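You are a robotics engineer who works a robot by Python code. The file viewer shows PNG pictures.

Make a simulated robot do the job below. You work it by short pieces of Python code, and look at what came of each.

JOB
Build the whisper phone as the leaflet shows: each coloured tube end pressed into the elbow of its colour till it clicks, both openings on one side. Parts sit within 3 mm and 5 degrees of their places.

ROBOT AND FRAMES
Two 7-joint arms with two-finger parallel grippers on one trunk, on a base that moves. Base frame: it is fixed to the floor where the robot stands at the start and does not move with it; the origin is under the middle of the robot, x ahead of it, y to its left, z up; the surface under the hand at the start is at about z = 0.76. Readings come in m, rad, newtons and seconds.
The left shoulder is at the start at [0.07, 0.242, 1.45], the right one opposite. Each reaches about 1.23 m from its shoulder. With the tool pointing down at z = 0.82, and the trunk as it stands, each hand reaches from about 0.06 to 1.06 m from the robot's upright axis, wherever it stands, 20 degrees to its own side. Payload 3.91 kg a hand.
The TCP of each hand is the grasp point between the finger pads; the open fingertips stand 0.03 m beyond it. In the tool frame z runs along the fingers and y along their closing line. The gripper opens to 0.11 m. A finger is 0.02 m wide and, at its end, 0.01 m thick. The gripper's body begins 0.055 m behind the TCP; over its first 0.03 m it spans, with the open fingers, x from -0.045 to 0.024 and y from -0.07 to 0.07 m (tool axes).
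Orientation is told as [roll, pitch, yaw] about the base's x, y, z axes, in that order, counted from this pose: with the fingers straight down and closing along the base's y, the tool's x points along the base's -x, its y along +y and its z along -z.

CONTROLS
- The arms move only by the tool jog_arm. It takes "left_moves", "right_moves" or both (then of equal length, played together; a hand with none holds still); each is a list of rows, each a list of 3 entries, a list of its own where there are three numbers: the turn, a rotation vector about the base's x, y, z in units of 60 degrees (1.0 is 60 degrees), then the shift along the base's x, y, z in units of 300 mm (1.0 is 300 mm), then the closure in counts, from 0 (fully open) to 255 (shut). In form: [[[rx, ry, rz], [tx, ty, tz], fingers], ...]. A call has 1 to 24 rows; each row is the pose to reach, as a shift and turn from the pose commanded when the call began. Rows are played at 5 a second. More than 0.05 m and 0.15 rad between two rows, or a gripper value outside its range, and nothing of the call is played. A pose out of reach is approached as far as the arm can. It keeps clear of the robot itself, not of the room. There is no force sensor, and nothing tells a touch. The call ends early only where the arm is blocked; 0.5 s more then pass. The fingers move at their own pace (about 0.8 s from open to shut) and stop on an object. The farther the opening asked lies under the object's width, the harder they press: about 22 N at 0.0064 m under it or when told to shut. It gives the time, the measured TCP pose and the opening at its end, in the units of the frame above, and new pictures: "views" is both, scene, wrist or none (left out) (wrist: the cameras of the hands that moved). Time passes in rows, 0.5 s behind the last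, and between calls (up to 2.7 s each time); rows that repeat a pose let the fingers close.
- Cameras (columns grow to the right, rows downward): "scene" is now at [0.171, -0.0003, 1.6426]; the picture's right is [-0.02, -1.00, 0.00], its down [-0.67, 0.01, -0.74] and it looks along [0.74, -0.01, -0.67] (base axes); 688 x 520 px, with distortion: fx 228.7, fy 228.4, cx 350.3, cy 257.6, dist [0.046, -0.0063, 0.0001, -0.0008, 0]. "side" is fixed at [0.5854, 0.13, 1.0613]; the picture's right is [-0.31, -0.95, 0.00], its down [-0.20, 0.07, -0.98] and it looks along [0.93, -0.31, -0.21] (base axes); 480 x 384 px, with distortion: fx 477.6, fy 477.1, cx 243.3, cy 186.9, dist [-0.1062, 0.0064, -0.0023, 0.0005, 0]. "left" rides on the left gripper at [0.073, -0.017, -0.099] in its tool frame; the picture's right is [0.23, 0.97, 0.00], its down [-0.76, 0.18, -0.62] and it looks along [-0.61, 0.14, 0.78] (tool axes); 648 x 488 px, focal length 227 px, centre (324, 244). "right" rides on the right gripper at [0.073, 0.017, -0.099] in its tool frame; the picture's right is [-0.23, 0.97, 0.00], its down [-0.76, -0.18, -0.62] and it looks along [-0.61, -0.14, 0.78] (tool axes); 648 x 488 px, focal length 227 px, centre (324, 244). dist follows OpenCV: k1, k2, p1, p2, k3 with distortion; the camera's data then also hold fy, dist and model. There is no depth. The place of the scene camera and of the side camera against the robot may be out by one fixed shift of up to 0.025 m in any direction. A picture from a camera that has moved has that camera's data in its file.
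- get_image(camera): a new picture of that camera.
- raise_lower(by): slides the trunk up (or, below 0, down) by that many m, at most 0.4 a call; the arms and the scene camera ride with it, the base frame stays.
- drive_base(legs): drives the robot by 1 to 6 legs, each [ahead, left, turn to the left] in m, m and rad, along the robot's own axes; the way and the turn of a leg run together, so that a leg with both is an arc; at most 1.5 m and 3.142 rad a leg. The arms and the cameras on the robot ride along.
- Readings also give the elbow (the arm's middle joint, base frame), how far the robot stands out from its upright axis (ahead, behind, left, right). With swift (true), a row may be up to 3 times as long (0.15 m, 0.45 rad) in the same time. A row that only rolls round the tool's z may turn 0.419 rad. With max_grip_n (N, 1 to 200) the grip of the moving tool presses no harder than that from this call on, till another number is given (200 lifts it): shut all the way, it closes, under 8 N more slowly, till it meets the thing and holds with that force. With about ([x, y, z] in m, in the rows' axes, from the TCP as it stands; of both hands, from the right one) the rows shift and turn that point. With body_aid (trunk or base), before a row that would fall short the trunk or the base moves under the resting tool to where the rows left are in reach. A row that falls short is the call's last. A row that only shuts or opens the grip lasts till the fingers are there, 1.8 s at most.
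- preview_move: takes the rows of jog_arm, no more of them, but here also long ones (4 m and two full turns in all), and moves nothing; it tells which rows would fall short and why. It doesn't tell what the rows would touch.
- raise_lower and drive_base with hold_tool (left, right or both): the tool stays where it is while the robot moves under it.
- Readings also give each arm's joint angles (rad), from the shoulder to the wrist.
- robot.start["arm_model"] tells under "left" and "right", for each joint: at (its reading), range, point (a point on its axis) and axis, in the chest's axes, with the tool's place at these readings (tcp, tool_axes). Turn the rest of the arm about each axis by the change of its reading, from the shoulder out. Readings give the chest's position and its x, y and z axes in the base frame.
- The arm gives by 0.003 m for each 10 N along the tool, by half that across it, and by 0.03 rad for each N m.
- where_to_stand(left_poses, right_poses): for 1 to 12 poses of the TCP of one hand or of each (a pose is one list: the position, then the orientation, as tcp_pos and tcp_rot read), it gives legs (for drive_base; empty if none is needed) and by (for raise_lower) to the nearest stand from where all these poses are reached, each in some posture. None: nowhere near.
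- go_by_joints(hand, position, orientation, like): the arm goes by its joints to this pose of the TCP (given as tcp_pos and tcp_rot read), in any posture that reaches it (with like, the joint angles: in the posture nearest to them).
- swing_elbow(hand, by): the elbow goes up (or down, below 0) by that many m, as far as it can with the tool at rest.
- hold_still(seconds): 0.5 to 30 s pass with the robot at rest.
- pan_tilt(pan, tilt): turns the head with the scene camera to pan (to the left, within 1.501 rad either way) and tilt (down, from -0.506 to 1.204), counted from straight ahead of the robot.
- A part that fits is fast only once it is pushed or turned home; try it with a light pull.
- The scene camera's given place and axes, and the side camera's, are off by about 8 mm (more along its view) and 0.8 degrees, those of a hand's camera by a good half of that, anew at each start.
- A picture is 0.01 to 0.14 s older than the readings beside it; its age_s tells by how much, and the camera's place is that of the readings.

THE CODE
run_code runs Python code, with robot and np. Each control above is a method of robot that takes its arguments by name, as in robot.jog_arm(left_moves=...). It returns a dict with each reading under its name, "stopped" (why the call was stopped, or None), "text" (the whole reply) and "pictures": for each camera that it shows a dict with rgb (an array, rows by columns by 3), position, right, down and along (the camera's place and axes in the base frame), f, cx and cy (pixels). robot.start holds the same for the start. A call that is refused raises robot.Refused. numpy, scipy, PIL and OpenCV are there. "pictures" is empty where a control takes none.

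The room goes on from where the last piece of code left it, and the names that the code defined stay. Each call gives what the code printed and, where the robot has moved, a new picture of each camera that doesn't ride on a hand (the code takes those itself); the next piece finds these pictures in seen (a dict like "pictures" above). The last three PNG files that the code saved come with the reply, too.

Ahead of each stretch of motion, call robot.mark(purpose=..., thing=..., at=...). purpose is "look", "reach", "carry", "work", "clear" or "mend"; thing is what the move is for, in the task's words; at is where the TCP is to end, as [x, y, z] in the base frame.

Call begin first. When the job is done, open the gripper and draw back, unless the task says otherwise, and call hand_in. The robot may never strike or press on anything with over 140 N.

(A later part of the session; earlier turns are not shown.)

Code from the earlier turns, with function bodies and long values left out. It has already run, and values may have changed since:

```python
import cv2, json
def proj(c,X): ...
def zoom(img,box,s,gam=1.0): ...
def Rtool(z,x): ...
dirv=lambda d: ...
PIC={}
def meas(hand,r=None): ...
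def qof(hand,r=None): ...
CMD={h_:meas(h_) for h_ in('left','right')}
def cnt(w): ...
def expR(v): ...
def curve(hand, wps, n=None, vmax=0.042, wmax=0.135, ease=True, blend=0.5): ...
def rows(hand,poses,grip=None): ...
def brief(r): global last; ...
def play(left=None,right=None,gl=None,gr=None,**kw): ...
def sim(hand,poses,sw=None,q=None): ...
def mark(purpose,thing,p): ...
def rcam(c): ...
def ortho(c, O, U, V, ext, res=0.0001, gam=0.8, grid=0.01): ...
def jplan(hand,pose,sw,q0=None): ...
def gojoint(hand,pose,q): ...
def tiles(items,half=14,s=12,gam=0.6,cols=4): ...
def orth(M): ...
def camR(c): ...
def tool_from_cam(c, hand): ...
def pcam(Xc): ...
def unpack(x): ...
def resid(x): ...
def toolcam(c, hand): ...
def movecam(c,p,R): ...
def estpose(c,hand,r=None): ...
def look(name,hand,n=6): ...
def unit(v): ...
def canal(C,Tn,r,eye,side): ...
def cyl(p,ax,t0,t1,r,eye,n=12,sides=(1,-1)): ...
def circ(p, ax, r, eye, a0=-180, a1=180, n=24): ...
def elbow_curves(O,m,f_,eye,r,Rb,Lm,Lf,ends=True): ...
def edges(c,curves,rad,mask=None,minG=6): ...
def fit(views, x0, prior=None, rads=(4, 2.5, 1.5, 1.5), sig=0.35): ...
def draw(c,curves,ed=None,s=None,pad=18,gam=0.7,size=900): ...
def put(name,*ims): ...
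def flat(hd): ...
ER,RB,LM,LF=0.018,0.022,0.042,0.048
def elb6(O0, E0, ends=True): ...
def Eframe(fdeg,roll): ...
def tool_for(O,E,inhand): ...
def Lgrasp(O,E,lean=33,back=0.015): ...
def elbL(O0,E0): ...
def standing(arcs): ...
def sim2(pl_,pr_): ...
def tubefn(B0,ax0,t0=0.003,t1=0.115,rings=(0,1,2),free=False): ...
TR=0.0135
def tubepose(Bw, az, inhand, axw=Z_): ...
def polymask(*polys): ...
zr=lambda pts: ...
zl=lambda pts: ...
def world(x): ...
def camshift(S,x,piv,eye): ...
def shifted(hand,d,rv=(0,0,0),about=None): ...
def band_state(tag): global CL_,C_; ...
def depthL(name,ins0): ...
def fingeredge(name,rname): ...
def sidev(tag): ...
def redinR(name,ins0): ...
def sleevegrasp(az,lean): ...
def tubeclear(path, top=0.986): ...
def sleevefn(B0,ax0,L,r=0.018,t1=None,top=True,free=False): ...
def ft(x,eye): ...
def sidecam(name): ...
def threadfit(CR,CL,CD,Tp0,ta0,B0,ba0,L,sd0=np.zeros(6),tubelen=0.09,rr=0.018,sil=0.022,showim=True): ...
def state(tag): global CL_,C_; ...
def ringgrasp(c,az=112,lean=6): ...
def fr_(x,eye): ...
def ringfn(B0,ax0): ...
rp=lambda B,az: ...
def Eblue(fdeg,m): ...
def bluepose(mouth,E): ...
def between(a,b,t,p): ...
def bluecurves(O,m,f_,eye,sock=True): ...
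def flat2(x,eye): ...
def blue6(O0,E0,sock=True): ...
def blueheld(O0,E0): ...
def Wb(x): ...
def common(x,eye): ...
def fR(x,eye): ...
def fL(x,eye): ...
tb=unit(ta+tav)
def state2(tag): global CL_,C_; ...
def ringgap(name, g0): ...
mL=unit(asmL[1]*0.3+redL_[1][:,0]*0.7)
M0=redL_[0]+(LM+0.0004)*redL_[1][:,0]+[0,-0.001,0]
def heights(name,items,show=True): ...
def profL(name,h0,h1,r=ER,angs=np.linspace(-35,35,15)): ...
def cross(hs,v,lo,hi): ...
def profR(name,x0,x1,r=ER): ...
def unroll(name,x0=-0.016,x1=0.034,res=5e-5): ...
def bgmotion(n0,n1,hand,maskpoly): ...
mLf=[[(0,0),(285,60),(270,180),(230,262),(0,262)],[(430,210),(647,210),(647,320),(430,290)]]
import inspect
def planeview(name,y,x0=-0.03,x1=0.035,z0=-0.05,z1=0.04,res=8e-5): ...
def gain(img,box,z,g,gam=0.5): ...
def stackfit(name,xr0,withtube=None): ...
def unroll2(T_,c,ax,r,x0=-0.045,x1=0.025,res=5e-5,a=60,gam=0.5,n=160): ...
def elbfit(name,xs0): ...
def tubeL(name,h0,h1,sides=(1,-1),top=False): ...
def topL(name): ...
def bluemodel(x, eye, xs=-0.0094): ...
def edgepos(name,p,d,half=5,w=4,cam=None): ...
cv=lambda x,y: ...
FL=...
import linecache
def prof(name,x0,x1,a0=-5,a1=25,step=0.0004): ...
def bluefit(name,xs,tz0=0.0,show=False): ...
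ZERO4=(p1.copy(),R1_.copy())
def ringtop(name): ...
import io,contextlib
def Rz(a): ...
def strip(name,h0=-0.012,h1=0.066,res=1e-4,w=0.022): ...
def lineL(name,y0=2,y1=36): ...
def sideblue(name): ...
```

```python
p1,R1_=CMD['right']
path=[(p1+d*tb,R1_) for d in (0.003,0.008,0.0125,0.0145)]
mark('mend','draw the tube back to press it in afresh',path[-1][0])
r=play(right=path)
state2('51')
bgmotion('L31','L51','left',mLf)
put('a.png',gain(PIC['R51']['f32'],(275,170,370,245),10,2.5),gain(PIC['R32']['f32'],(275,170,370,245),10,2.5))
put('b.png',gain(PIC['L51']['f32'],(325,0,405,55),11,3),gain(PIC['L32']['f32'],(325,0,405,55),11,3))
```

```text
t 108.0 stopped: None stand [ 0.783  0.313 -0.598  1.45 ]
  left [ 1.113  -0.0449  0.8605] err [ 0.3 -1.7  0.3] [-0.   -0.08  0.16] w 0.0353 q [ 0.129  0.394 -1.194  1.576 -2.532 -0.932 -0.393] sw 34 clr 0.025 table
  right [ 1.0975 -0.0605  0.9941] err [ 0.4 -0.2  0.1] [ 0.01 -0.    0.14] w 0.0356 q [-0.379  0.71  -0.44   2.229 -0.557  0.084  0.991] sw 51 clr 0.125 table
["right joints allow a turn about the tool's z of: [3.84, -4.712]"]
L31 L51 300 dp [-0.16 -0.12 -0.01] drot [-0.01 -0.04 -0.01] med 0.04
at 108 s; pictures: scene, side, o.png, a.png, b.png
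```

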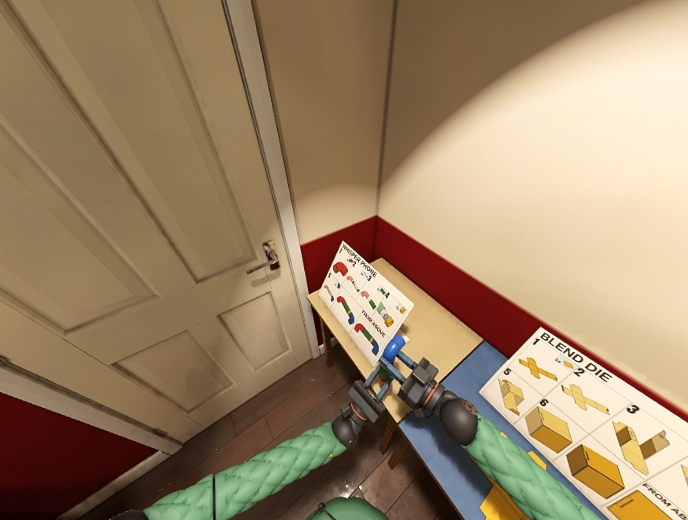

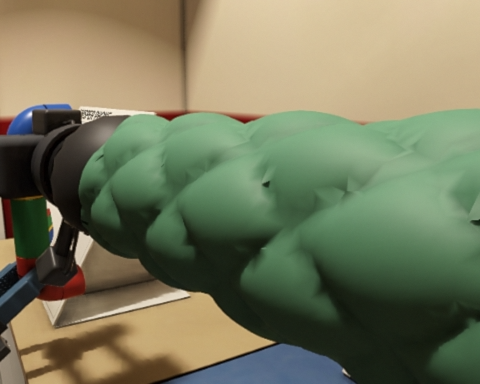

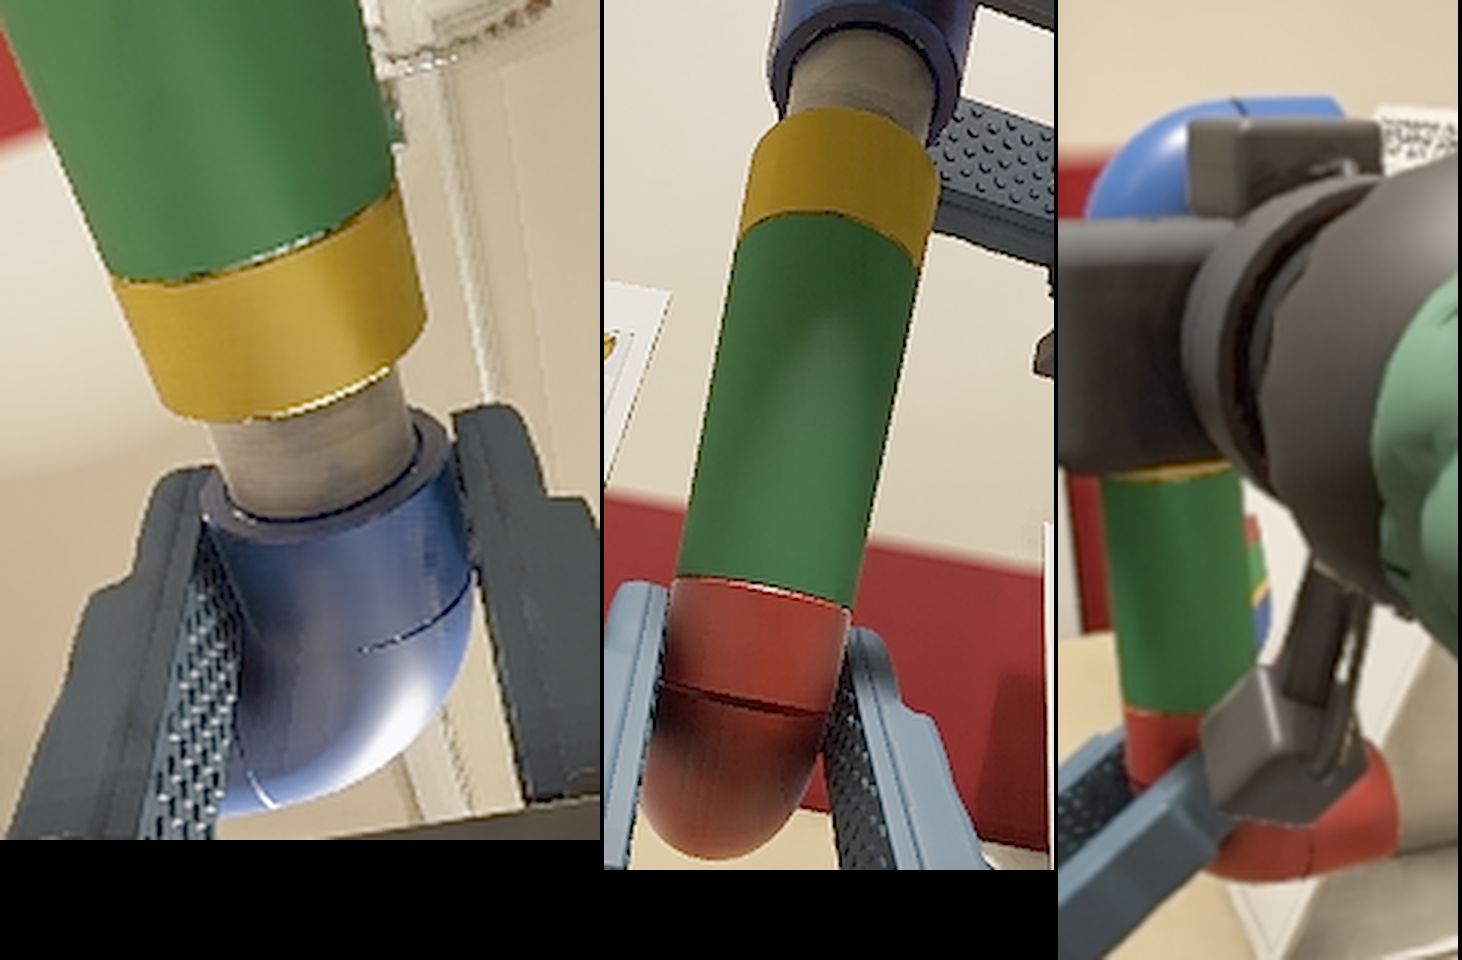

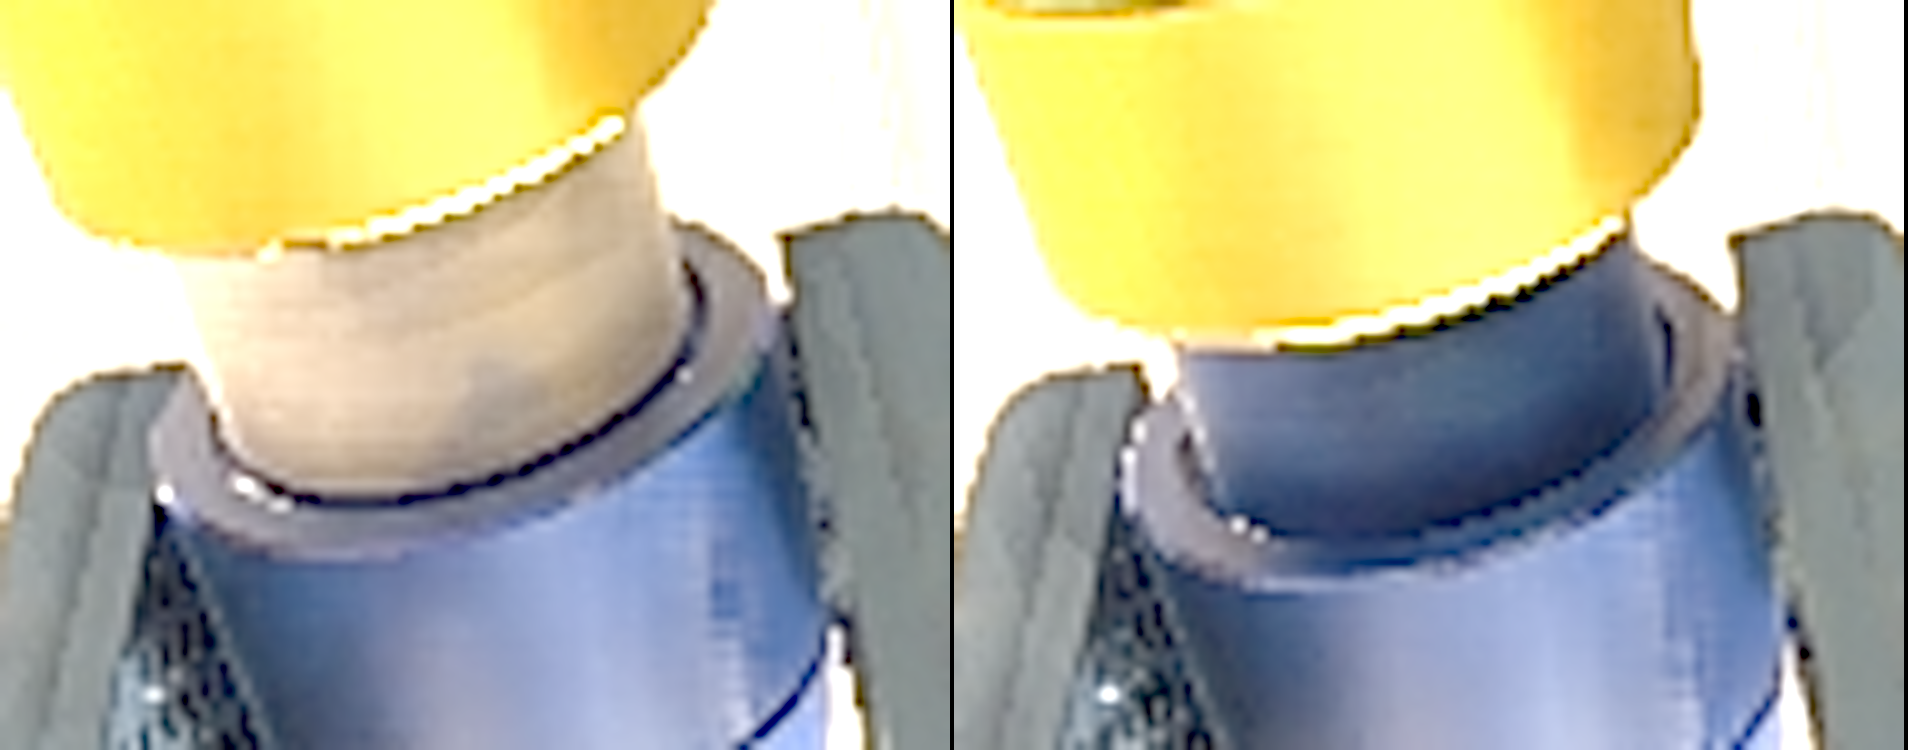

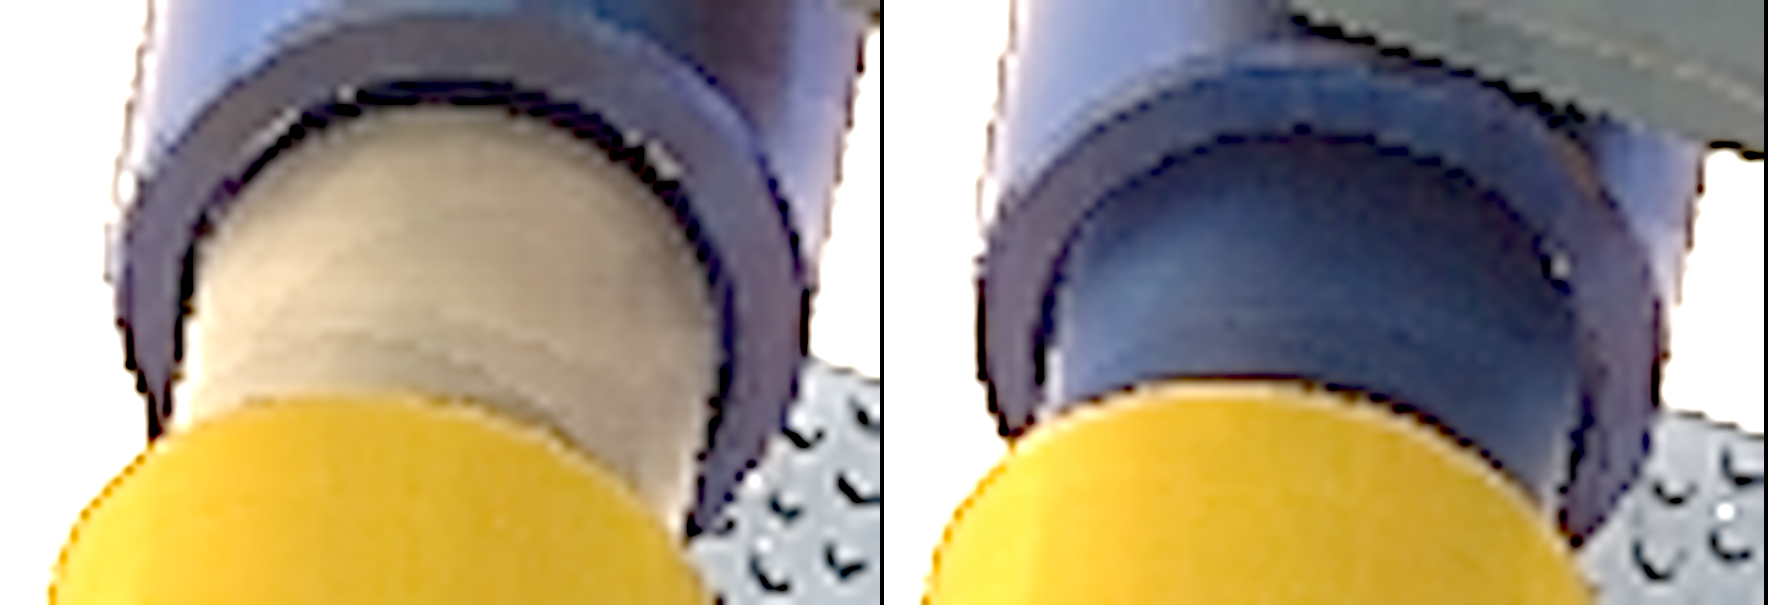

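```python
def colprof(name,x0,x1,y0,y1):
    im=PIC[name]['f32']
    for y in range(y0,y1): print(y,np.round(im[y,x0:x1].mean(0)).astype(int),end=' | ')
    print()
for k in ('D18','D23','D28'):
    print(k);colprof(k,24,29,176,184)
for k in ('D23','D28'):
    print(k);colprof(k,26,31,195,203)
for k in ('D18','D28'):
    print(k);colprof(k,30,35,253,261)
put('d.png',*[zoom(PIC[k]['f32'],(2,152,52,210),12,0.7) for k in ('D18','D23','D28')])
im=heights('L18',[(0.080,TR,-60,60),(0.0,ER,-60,60)])
im=heights('L28',[(0.0785,ER,-60,60),(0.062,ER,-60,60),(0.0,ER,-60,60)])
put('e.png',zoom(PIC['R27']['f32'],(250,130,400,290),6,0.5),zoom(PIC['L27']['f32'],(300,0,430,110),7,0.5))
```

```text
D18
176 [29 44 79] | 177 [28 42 75] | 178 [28 39 69] | 179 [30 36 58] | 180 [61 58 65] | 181 [118 107  97] | 182 [133 117  96] | 183 [134 116  91] | 
D23
176 [33 48 85] | 177 [32 47 82] | 178 [32 45 77] | 179 [34 42 65] | 180 [65 64 72] | 181 [124 115 104] | 182 [143 129 106] | 183 [145 128 100] | 
D28
176 [33 49 84] | 177 [33 46 78] | 178 [32 42 70] | 179 [28 34 52] | 180 [44 40 39] | 181 [107  92  58] | 182 [182 155  88] | 183 [181 145  60] | 
D23
195 [116 102  78] | 196 [99 88 65] | 197 [88 85 60] | 198 [85 99 65] | 199 [ 92 121  81] | 200 [57 92 52] | 201 [25 60 24] | 202 [24 56 23] | 
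D28
195 [132  89  12] | 196 [131  89  13] | 197 [128  89  17] | 198 [115  89  25] | 199 [86 79 28] | 200 [51 65 25] | 201 [31 58 22] | 202 [27 58 24] | 
D18
253 [105  89  72] | 254 [99 80 65] | 255 [98 71 57] | 256 [105  58  45] | 257 [131  59  47] | 258 [177  95  85] | 259 [120  46  38] | 260 [77 14  8] | 
D28
253 [22 52 22] | 254 [22 52 22] | 255 [25 49 21] | 256 [34 43 17] | 257 [75 57 36] | 258 [139  94  79] | 259 [110  50  40] | 260 [82 18 11] | 
fit n 64 rms px 0.26 x(mm) [-0.1   2.23 80.6  -0.52] sd [0.08 1.81 0.05 0.06]
fit n 79 rms px 0.21 x(mm) [-2.900e-01 -2.120e+00  7.912e+01  6.274e+01 -6.000e-02] sd [0.07 1.88 0.06 0.05 0.06]
at 108 s; pictures: d.png, e.png
```

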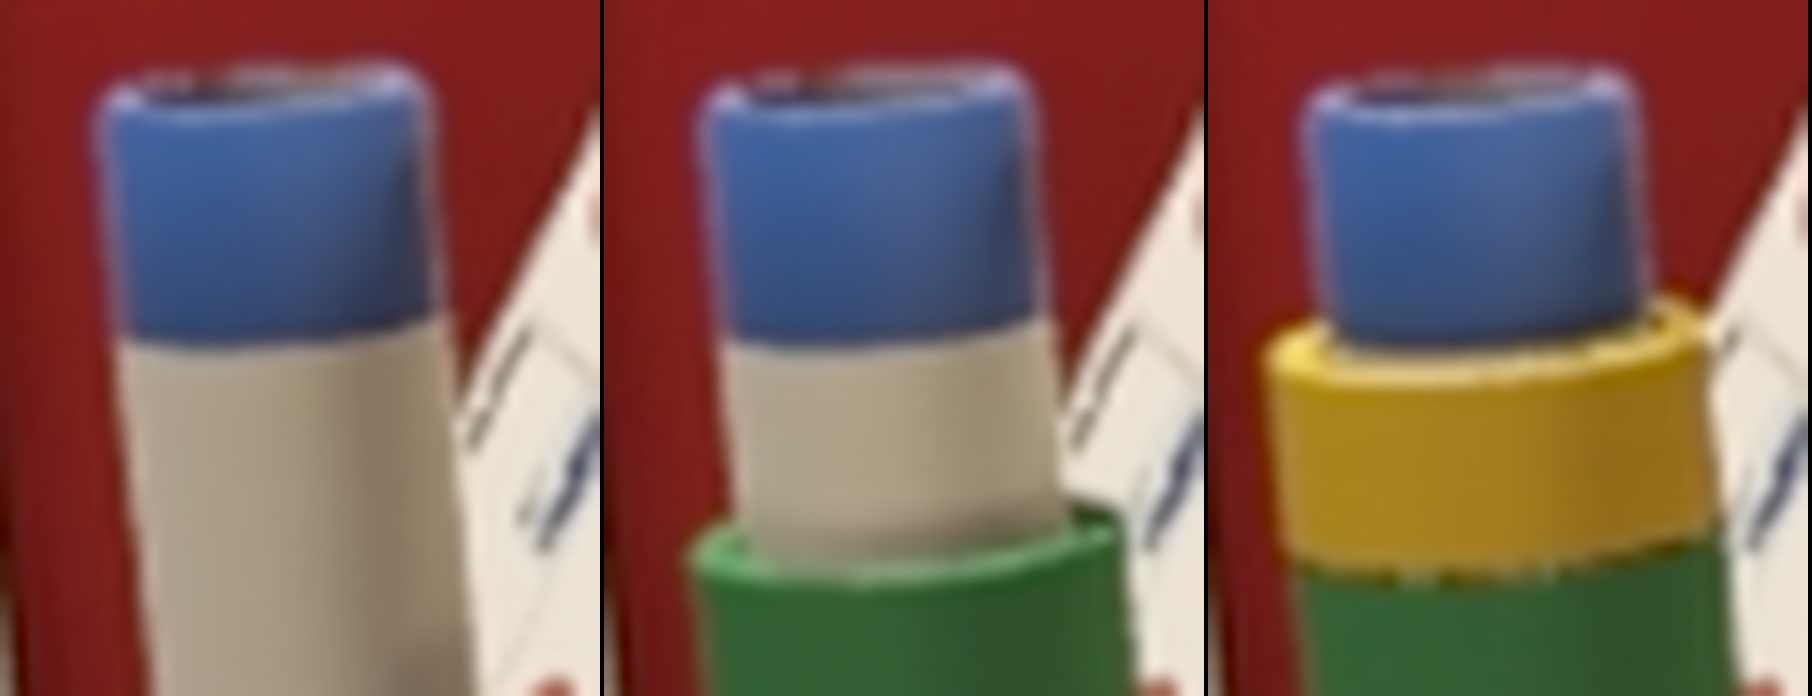

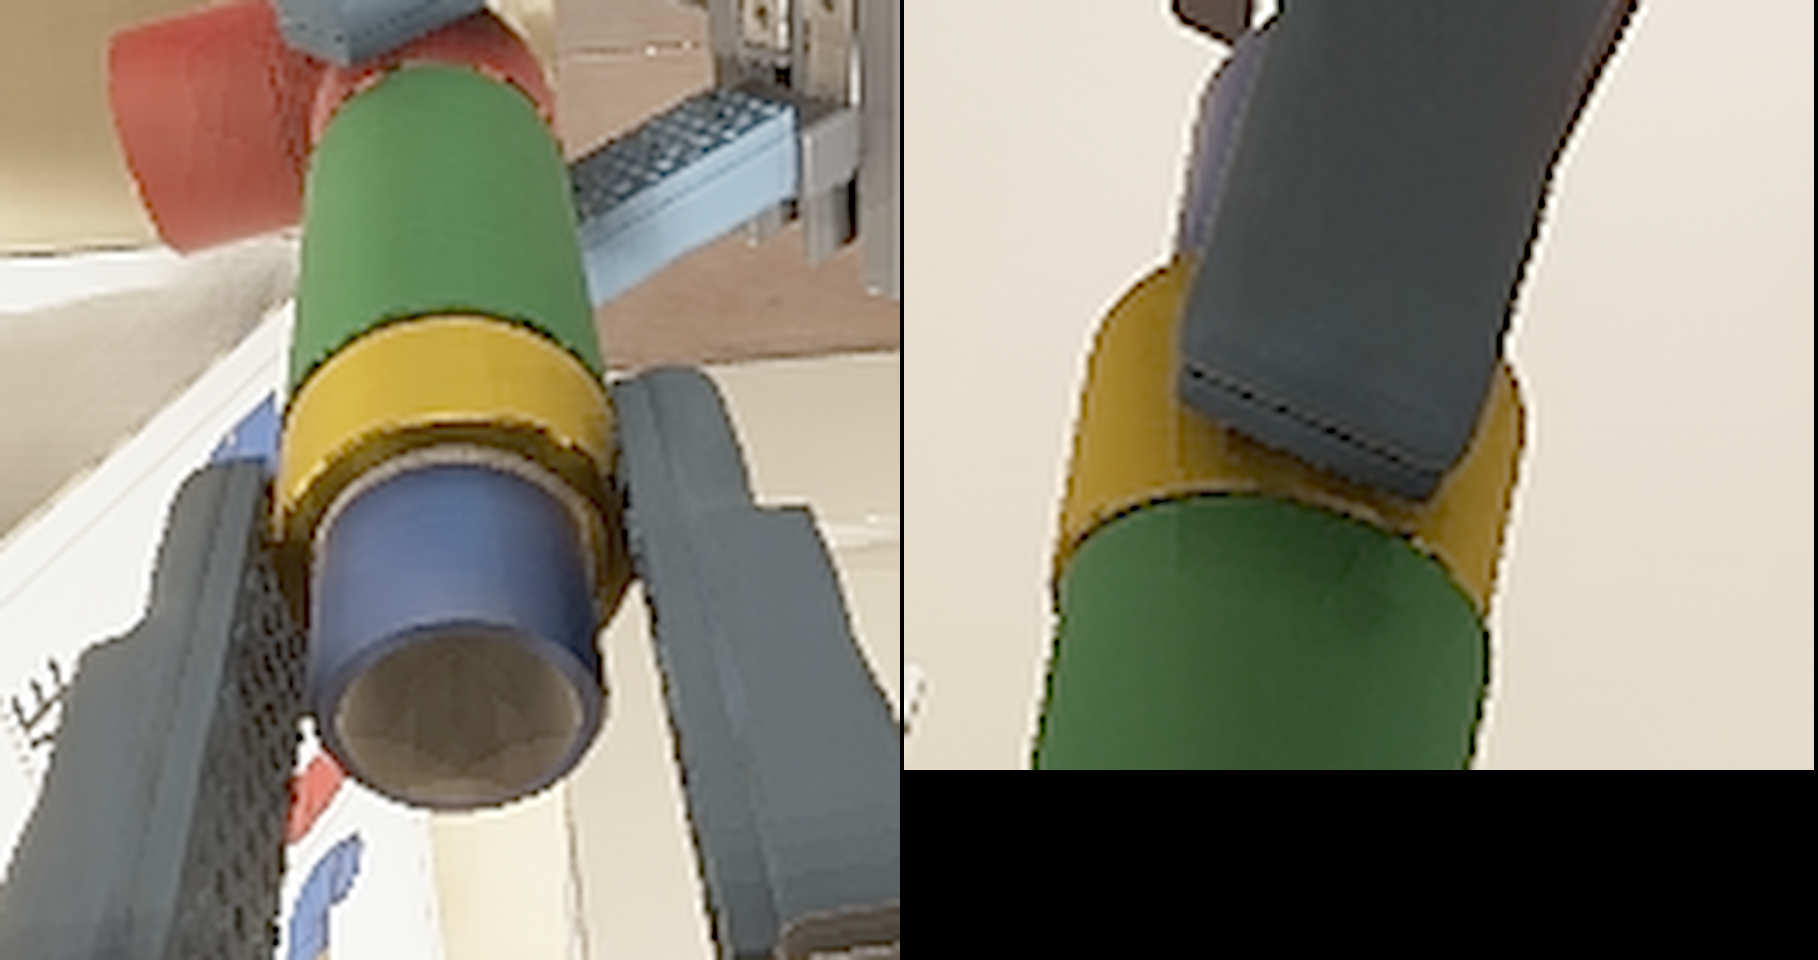

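```python
pZ,RZ=ZERO4
path=[(pZ+d*tb,RZ) for d in (0.013,0.008,0.0035,0.0,-0.003,-0.0058,-0.0078)]
mark('work','press the red tube end home till it clicks',path[-1][0])
r=play(right=path)
look('R52','right',3);look('L52','left',3)
def report(t):
    s=lineL('L'+t);rr=edgepos('L'+t,cv(947,128),(1,0.19),3,3)
    print('%4s ring top %.2f  L %6.2f  slope %6.1f  width %6.2f  centre %6.2f'%(t,ringtop('R'+t),s[0],s[1]*1e3,rr-s[0],(rr+s[0])/2),end='   ');bgmotion('L31','L'+t,'left',mLf)
report('52')
put('a.png',*[zoom(PIC[k]['f32'],(325,10,405,70),6,0.5) for k in ('L44','L48e','L52')])
put('b.png',np.vstack([unroll('R44'),unroll('R48e'),unroll('R52')]))
```

```text
t 109.9 stopped: None stand [ 0.783  0.313 -0.598  1.45 ]
  left [ 1.1127 -0.042   0.8556] err [ 0.   1.2 -4.6] [0.66 0.11 0.08] w 0.0353 q [ 0.126  0.396 -1.194  1.573 -2.529 -0.927 -0.393] sw 34 clr 0.024 table
  right [ 1.0989 -0.0593  0.9739] err [1.6 1.1 3.8] [-0.07 -0.55  0.19] w 0.0356 q [-0.391  0.672 -0.429  2.187 -0.562  0.133  0.965] sw 49 clr 0.105 table
["right joints allow a turn about the tool's z of: [3.665, -4.712]"]
  52 ring top 13.05  L  -0.94  slope  -35.3  width   1.69  centre  -0.10   L31 L52 300 dp [-0.26  1.65 -4.07] drot [0.51 0.15 0.07] med 0.04
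at 110 s; pictures: scene, side, a.png, b.png
```

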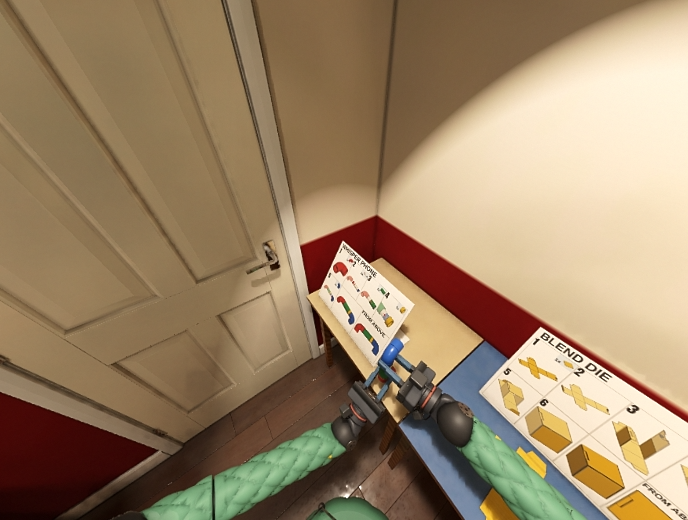

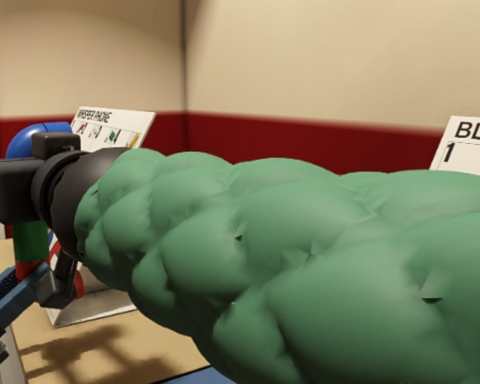

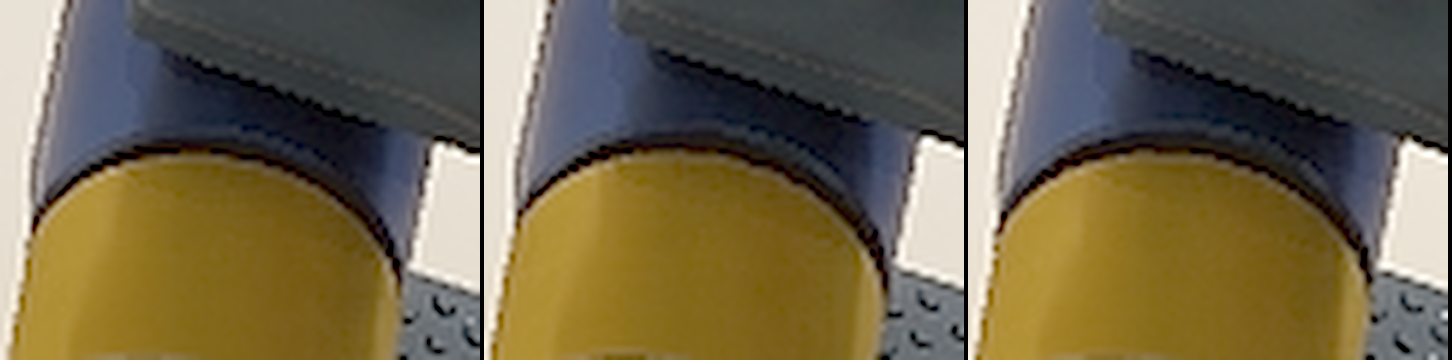

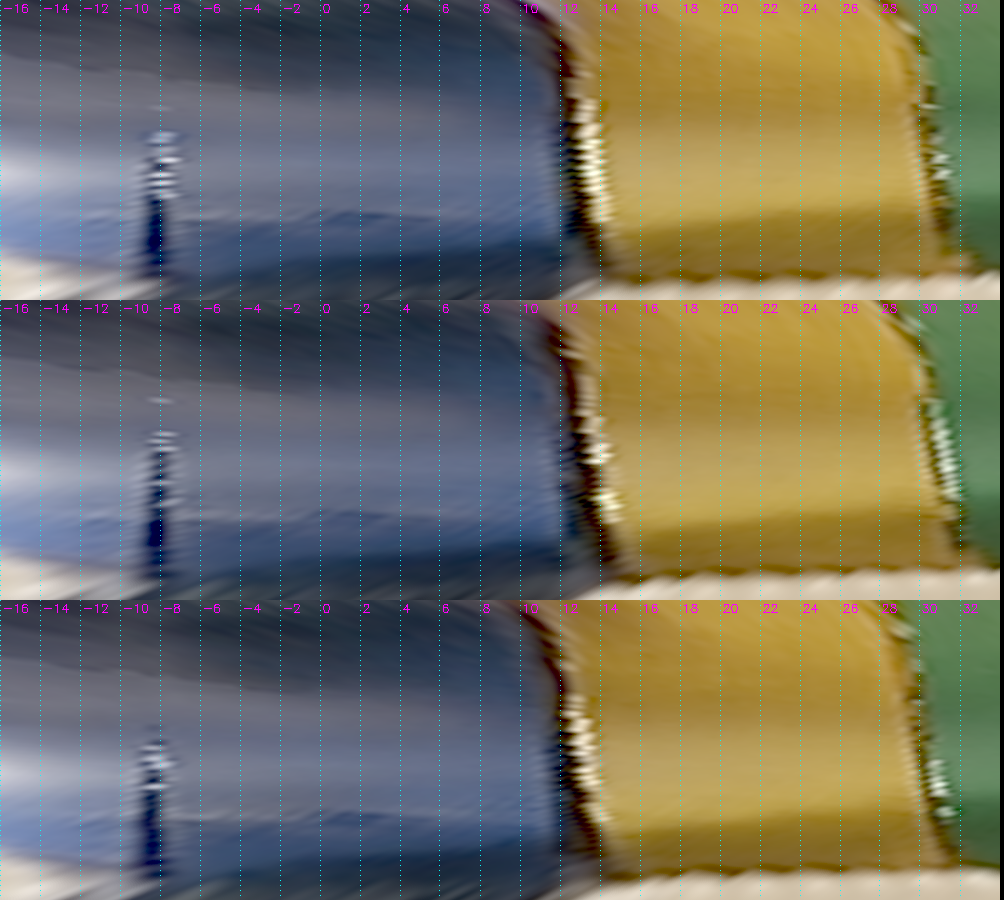

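```python
mark('work','ease off and try the joints with a light pull',pZ+0.002*tb)
for t,dd in (('53',(-0.0055,-0.004)),('54',(-0.002,-0.0005))):
    with contextlib.redirect_stdout(io.StringIO()): r=play(right=[(pZ+d*tb,RZ) for d in dd])
    look('R'+t,'right',3);look('L'+t,'left',3);report(t)
put('a.png',*[zoom(PIC[k]['f32'],(325,10,405,70),6,0.5) for k in ('L52','L53','L54')])
put('b.png',np.vstack([unroll('R52'),unroll('R53'),unroll('R54')]))
```

```text
53 ring top 13.10  L  -0.88  slope  -36.0  width   1.64  centre  -0.06   L31 L53 300 dp [-0.25  0.75 -1.71] drot [ 0.31  0.04 -0.02] med 0.04
  54 ring top 14.15  L   0.65  slope  -40.8  width   1.30  centre   1.30   L31 L54 297 dp [-0.32  0.36 -0.1 ] drot [ 0.01 -0.07 -0.07] med 0.05
at 111 s; pictures: scene, side, a.png, b.png
```

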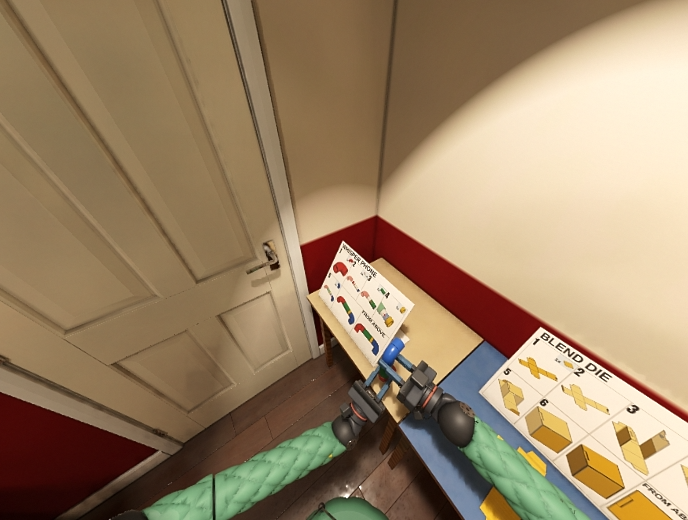

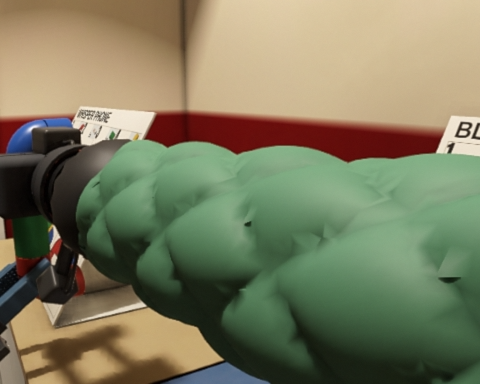

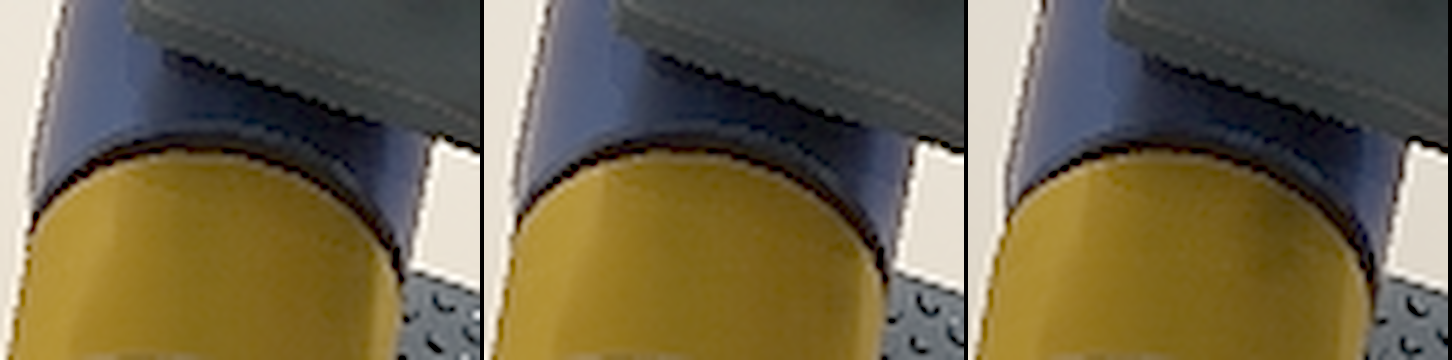

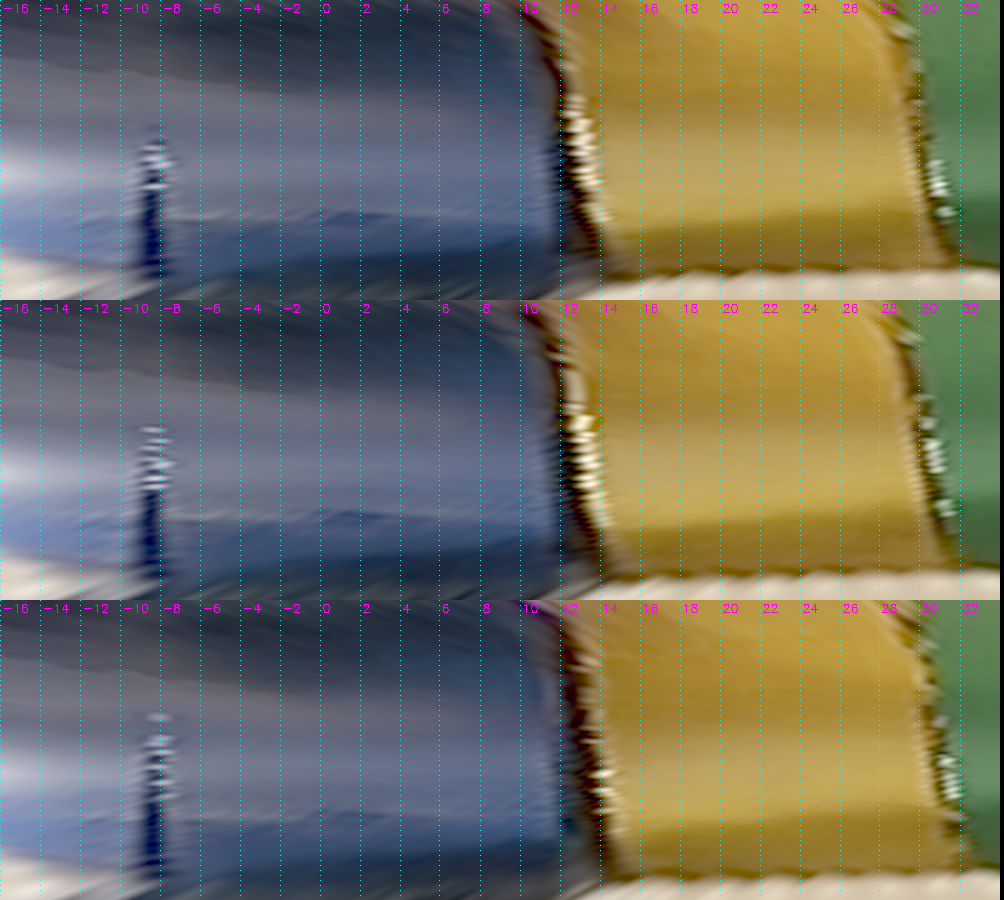

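```python
def rowedge(name,x0,x1,y,half=4,ch=None):
    return y+edgepos(name,((x0+x1)/2,y),(0.07,1),half,int((x1-x0)/2))
for k,yb,yr in (('D13',None,None),('D14',169.5,246.6),('D15',182.5,None),('D16',184,None),('D17',177.5,None),('D18',180.3,None)):
    if yb: print(k,'blue band edge %.2f'%rowedge(k,20,28,yb,3),'' if yr is None else 'red band edge %.2f'%rowedge(k,27,35,yr,3))
for k,y0 in (('D14',240),('D15',252),('D16',254),('D17',248),('D18',250)):
    print(k);colprof(k,28,34,y0,y0+22 if k=='D14' else y0+11)
im1=heights('L14',[(0.0102,TR,-60,60),(-0.0004,ER,-60,60)])
def mouthL(name,h0):
    T_=toolcam(PIC[name],'left')
    def fn(x,eye):
        c=M0+[0,x[1],0]+x[0]*mL;return circ(c,mL,ER,eye,-70,-5,12)+cyl(c,mL,0.001,0.012,ER,eye,8,(1,-1))[:2]
    return fn,T_
put('d.png',im1)
put('e.png',gain(PIC['L51']['f32'],(345,0,385,22),24,2),gain(PIC['R51']['f32'],(300,205,340,232),20,2))
```

```text
D14 blue band edge 169.51 red band edge 246.30
D15 blue band edge 183.11 
D16 blue band edge 184.81 
D17 blue band edge 178.12 
D18 blue band edge 180.52 
D14
240 [106  88  67] | 241 [104  86  66] | 242 [104  86  65] | 243 [104  86  65] | 244 [104  85  66] | 245 [106  83  65] | 246 [95 62 47] | 247 [74 30 19] | 248 [67 16  8] | 249 [68 14  7] | 250 [66 13  7] | 251 [62 12  7] | 252 [56 10  5] | 253 [49  8  4] | 254 [41  6  3] | 255 [32  2  0] | 256 [29  1  0] | 257 [32  1  0] | 258 [45  6  3] | 259 [58 14 10] | 260 [53 10  5] | 261 [49  9  4] | 
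D15
252 [95 79 61] | 253 [93 78 60] | 254 [90 75 58] | 255 [85 71 55] | 256 [75 63 48] | 257 [64 53 40] | 258 [56 43 32] | 259 [46 26 17] | 260 [48 17  9] | 261 [63 21 14] | 262 [58 13  6] | 
D16
254 [94 79 60] | 255 [92 77 59] | 256 [87 73 56] | 257 [79 67 51] | 258 [69 58 44] | 259 [58 47 35] | 260 [54 40 30] | 261 [41 19 11] | 262 [46 14  7] | 263 [52 11  6] | 264 [51  8  4] | 
D17
248 [94 78 58] | 249 [90 75 56] | 250 [85 71 53] | 251 [76 63 47] | 252 [63 51 37] | 253 [53 40 28] | 254 [46 29 19] | 255 [40 13  6] | 256 [53 16 10] | 257 [56 14  8] | 258 [53 11  6] | 
D18
250 [121 103  83] | 251 [120 103  83] | 252 [117 100  81] | 253 [113  95  77] | 254 [106  87  70] | 255 [103  77  62] | 256 [106  63  49] | 257 [127  58  46] | 258 [177  95  85] | 259 [127  49  41] | 260 [83 15  9] | 
fit n 64 rms px 0.29 x(mm) [-0.3  -7.45 11.49 -0.2 ] sd [0.08 2.2  0.05 0.06]
at 111 s; pictures: d.png, e.png
```

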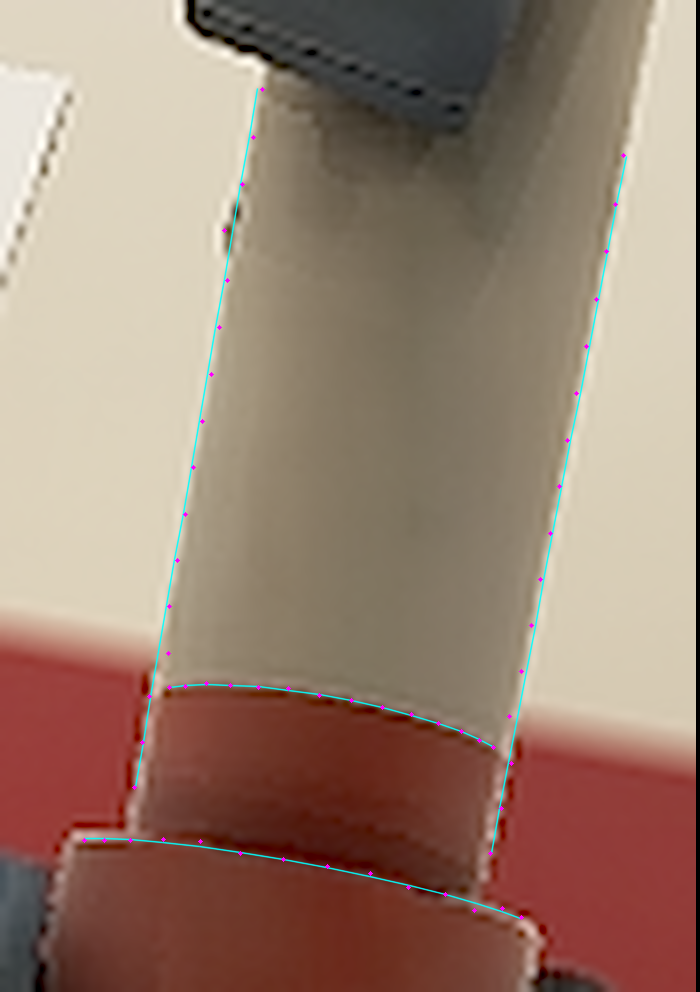

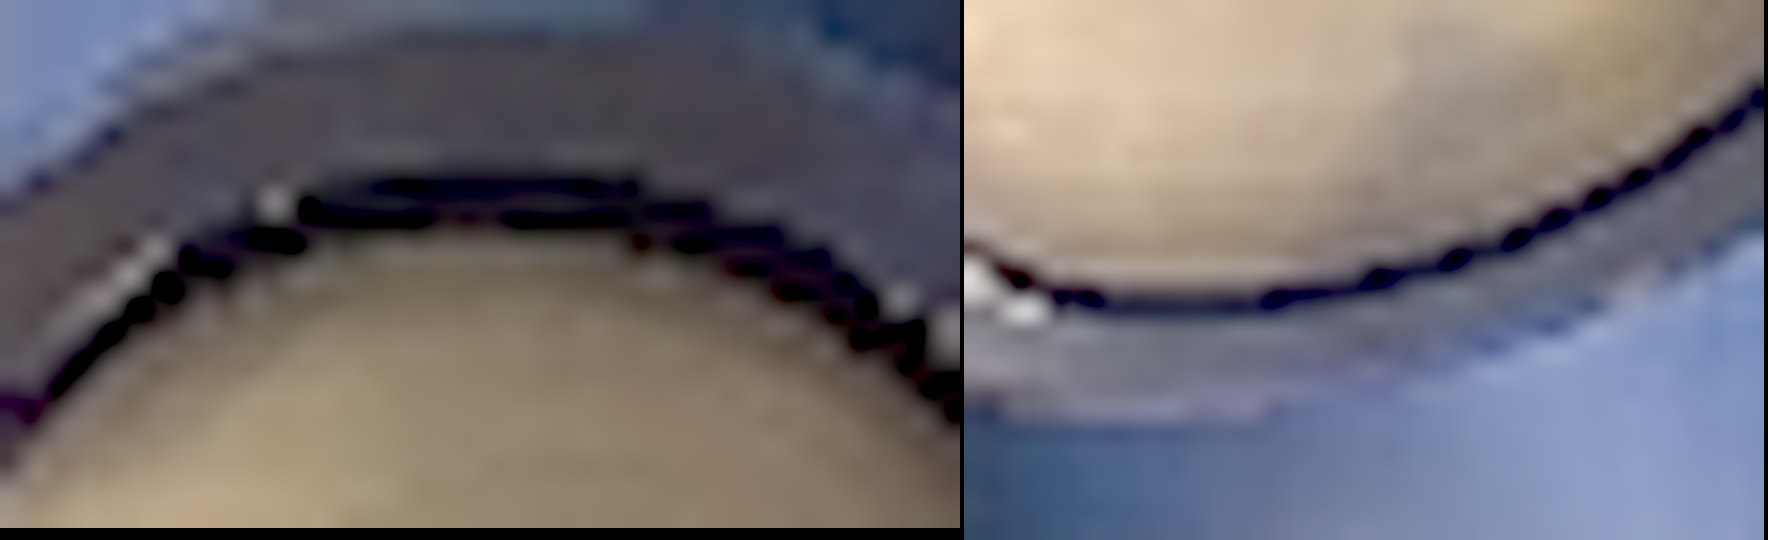

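```python
with contextlib.redirect_stdout(io.StringIO()): r=play(right=[(pZ+d*tb,RZ) for d in (0.0005,0.0015)])
look('R55','right',3);look('L55','left',3);report('55')
if ringtop('R55')>15.0:
    with contextlib.redirect_stdout(io.StringIO()): r=play(right=[(pZ+d*tb,RZ) for d in (0.0035,0.005)])
state2('56');report('56')
put('b.png',np.vstack([unroll('R54'),unroll('R55'),unroll('R56')]))
```

```text
55 ring top 14.15  L   0.67  slope  -39.9  width   1.10  centre   1.21   L31 L55 299 dp [-0.29  0.35  0.26] drot [-0.02 -0.04 -0.  ] med 0.04
  56 ring top 14.15  L   0.67  slope  -39.9  width   1.10  centre   1.22   L31 L56 299 dp [-0.27  0.36  0.22] drot [-0.02 -0.04 -0.01] med 0.04
at 112 s; pictures: scene, side, o.png, b.png
```

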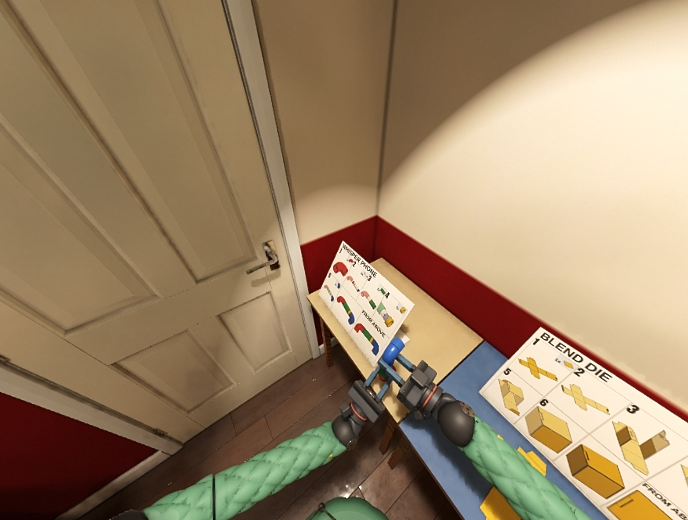

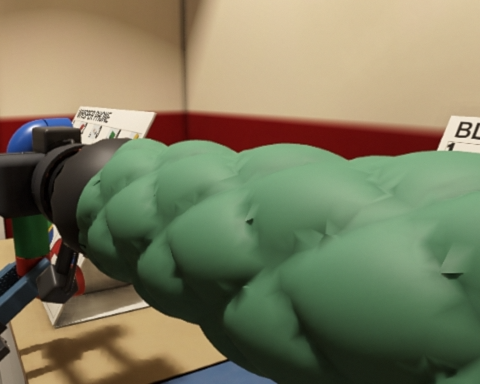

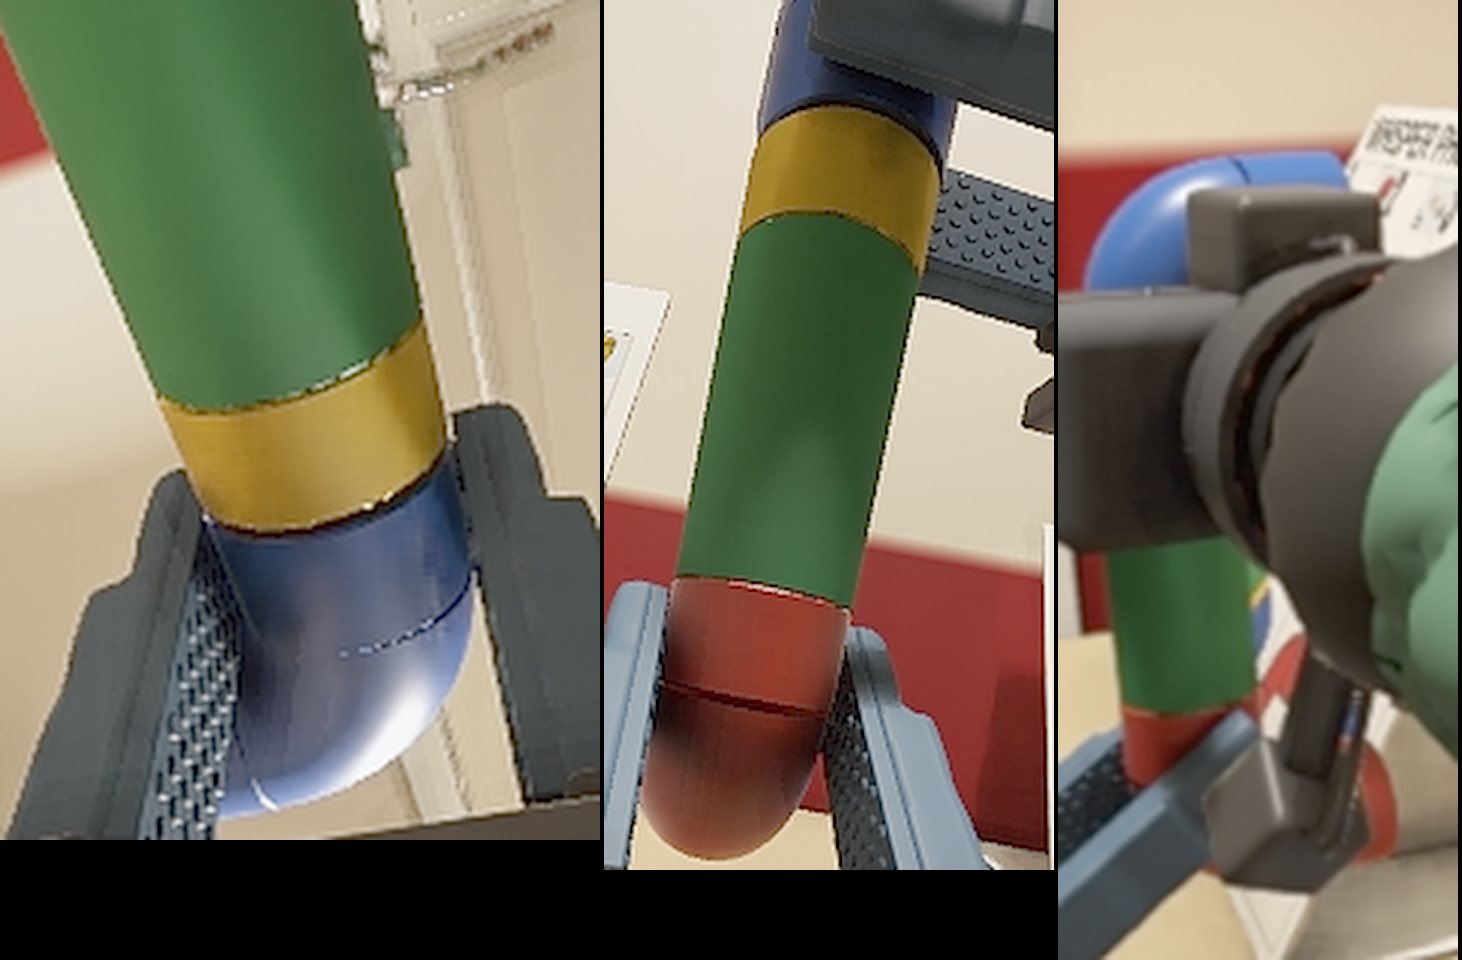

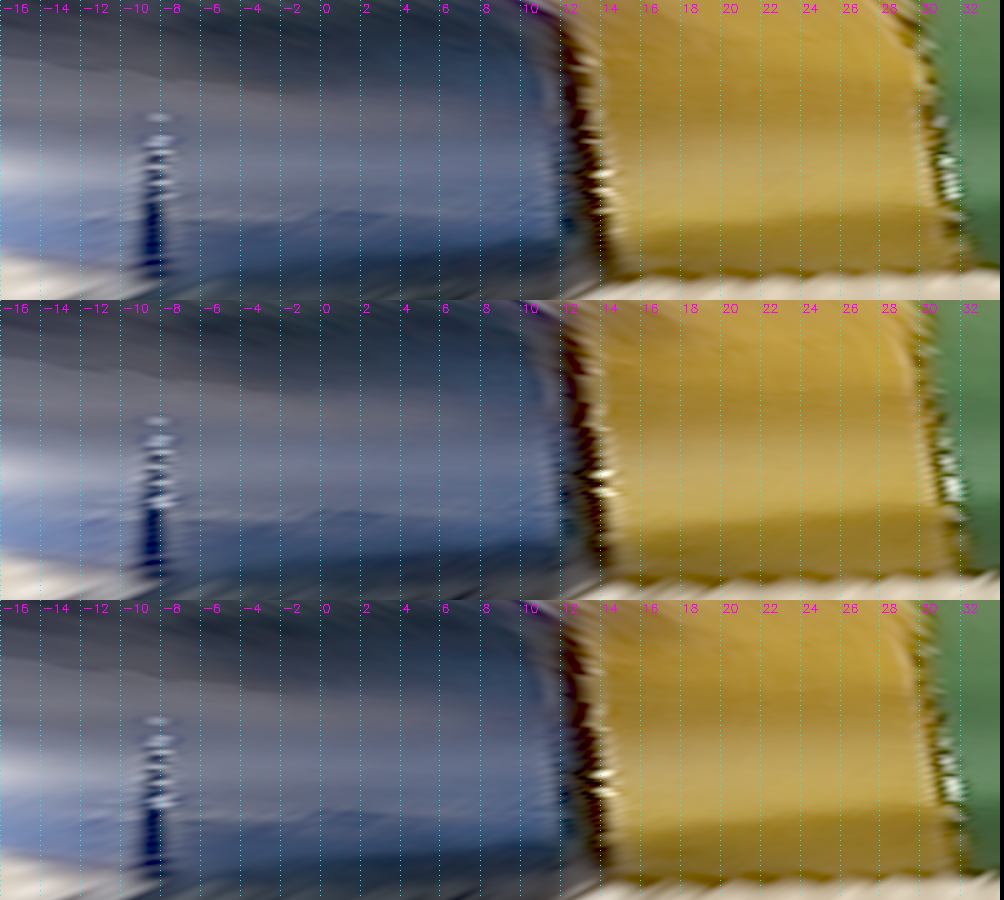

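```python
for t,d in (('57',0.0024),('58',0.0033)):
    with contextlib.redirect_stdout(io.StringIO()): r=play(right=[(pZ+d*tb,RZ)])
    look('R'+t,'right',3);look('L'+t,'left',3);report(t)
    if ringtop('R'+t)>15.0: break
put('b.png',np.vstack([unroll('R56'),unroll('R57'),unroll('R'+t)]))
put('a.png',*[zoom(PIC[k]['f32'],(325,10,405,70),6,0.5) for k in ('L56','L57','L'+t)])
```

```text
57 ring top 14.00  L   0.74  slope  -41.8  width   1.06  centre   1.27   L31 L57 299 dp [-0.26  0.15  0.18] drot [-0.05 -0.03 -0.01] med 0.05
  58 ring top 15.90  L   0.56  slope  -36.9  width   1.15  centre   1.14   L31 L58 300 dp [-0.15  0.37  0.  ] drot [-0.   -0.01  0.01] med 0.03
at 113 s; pictures: scene, side, b.png, a.png
```

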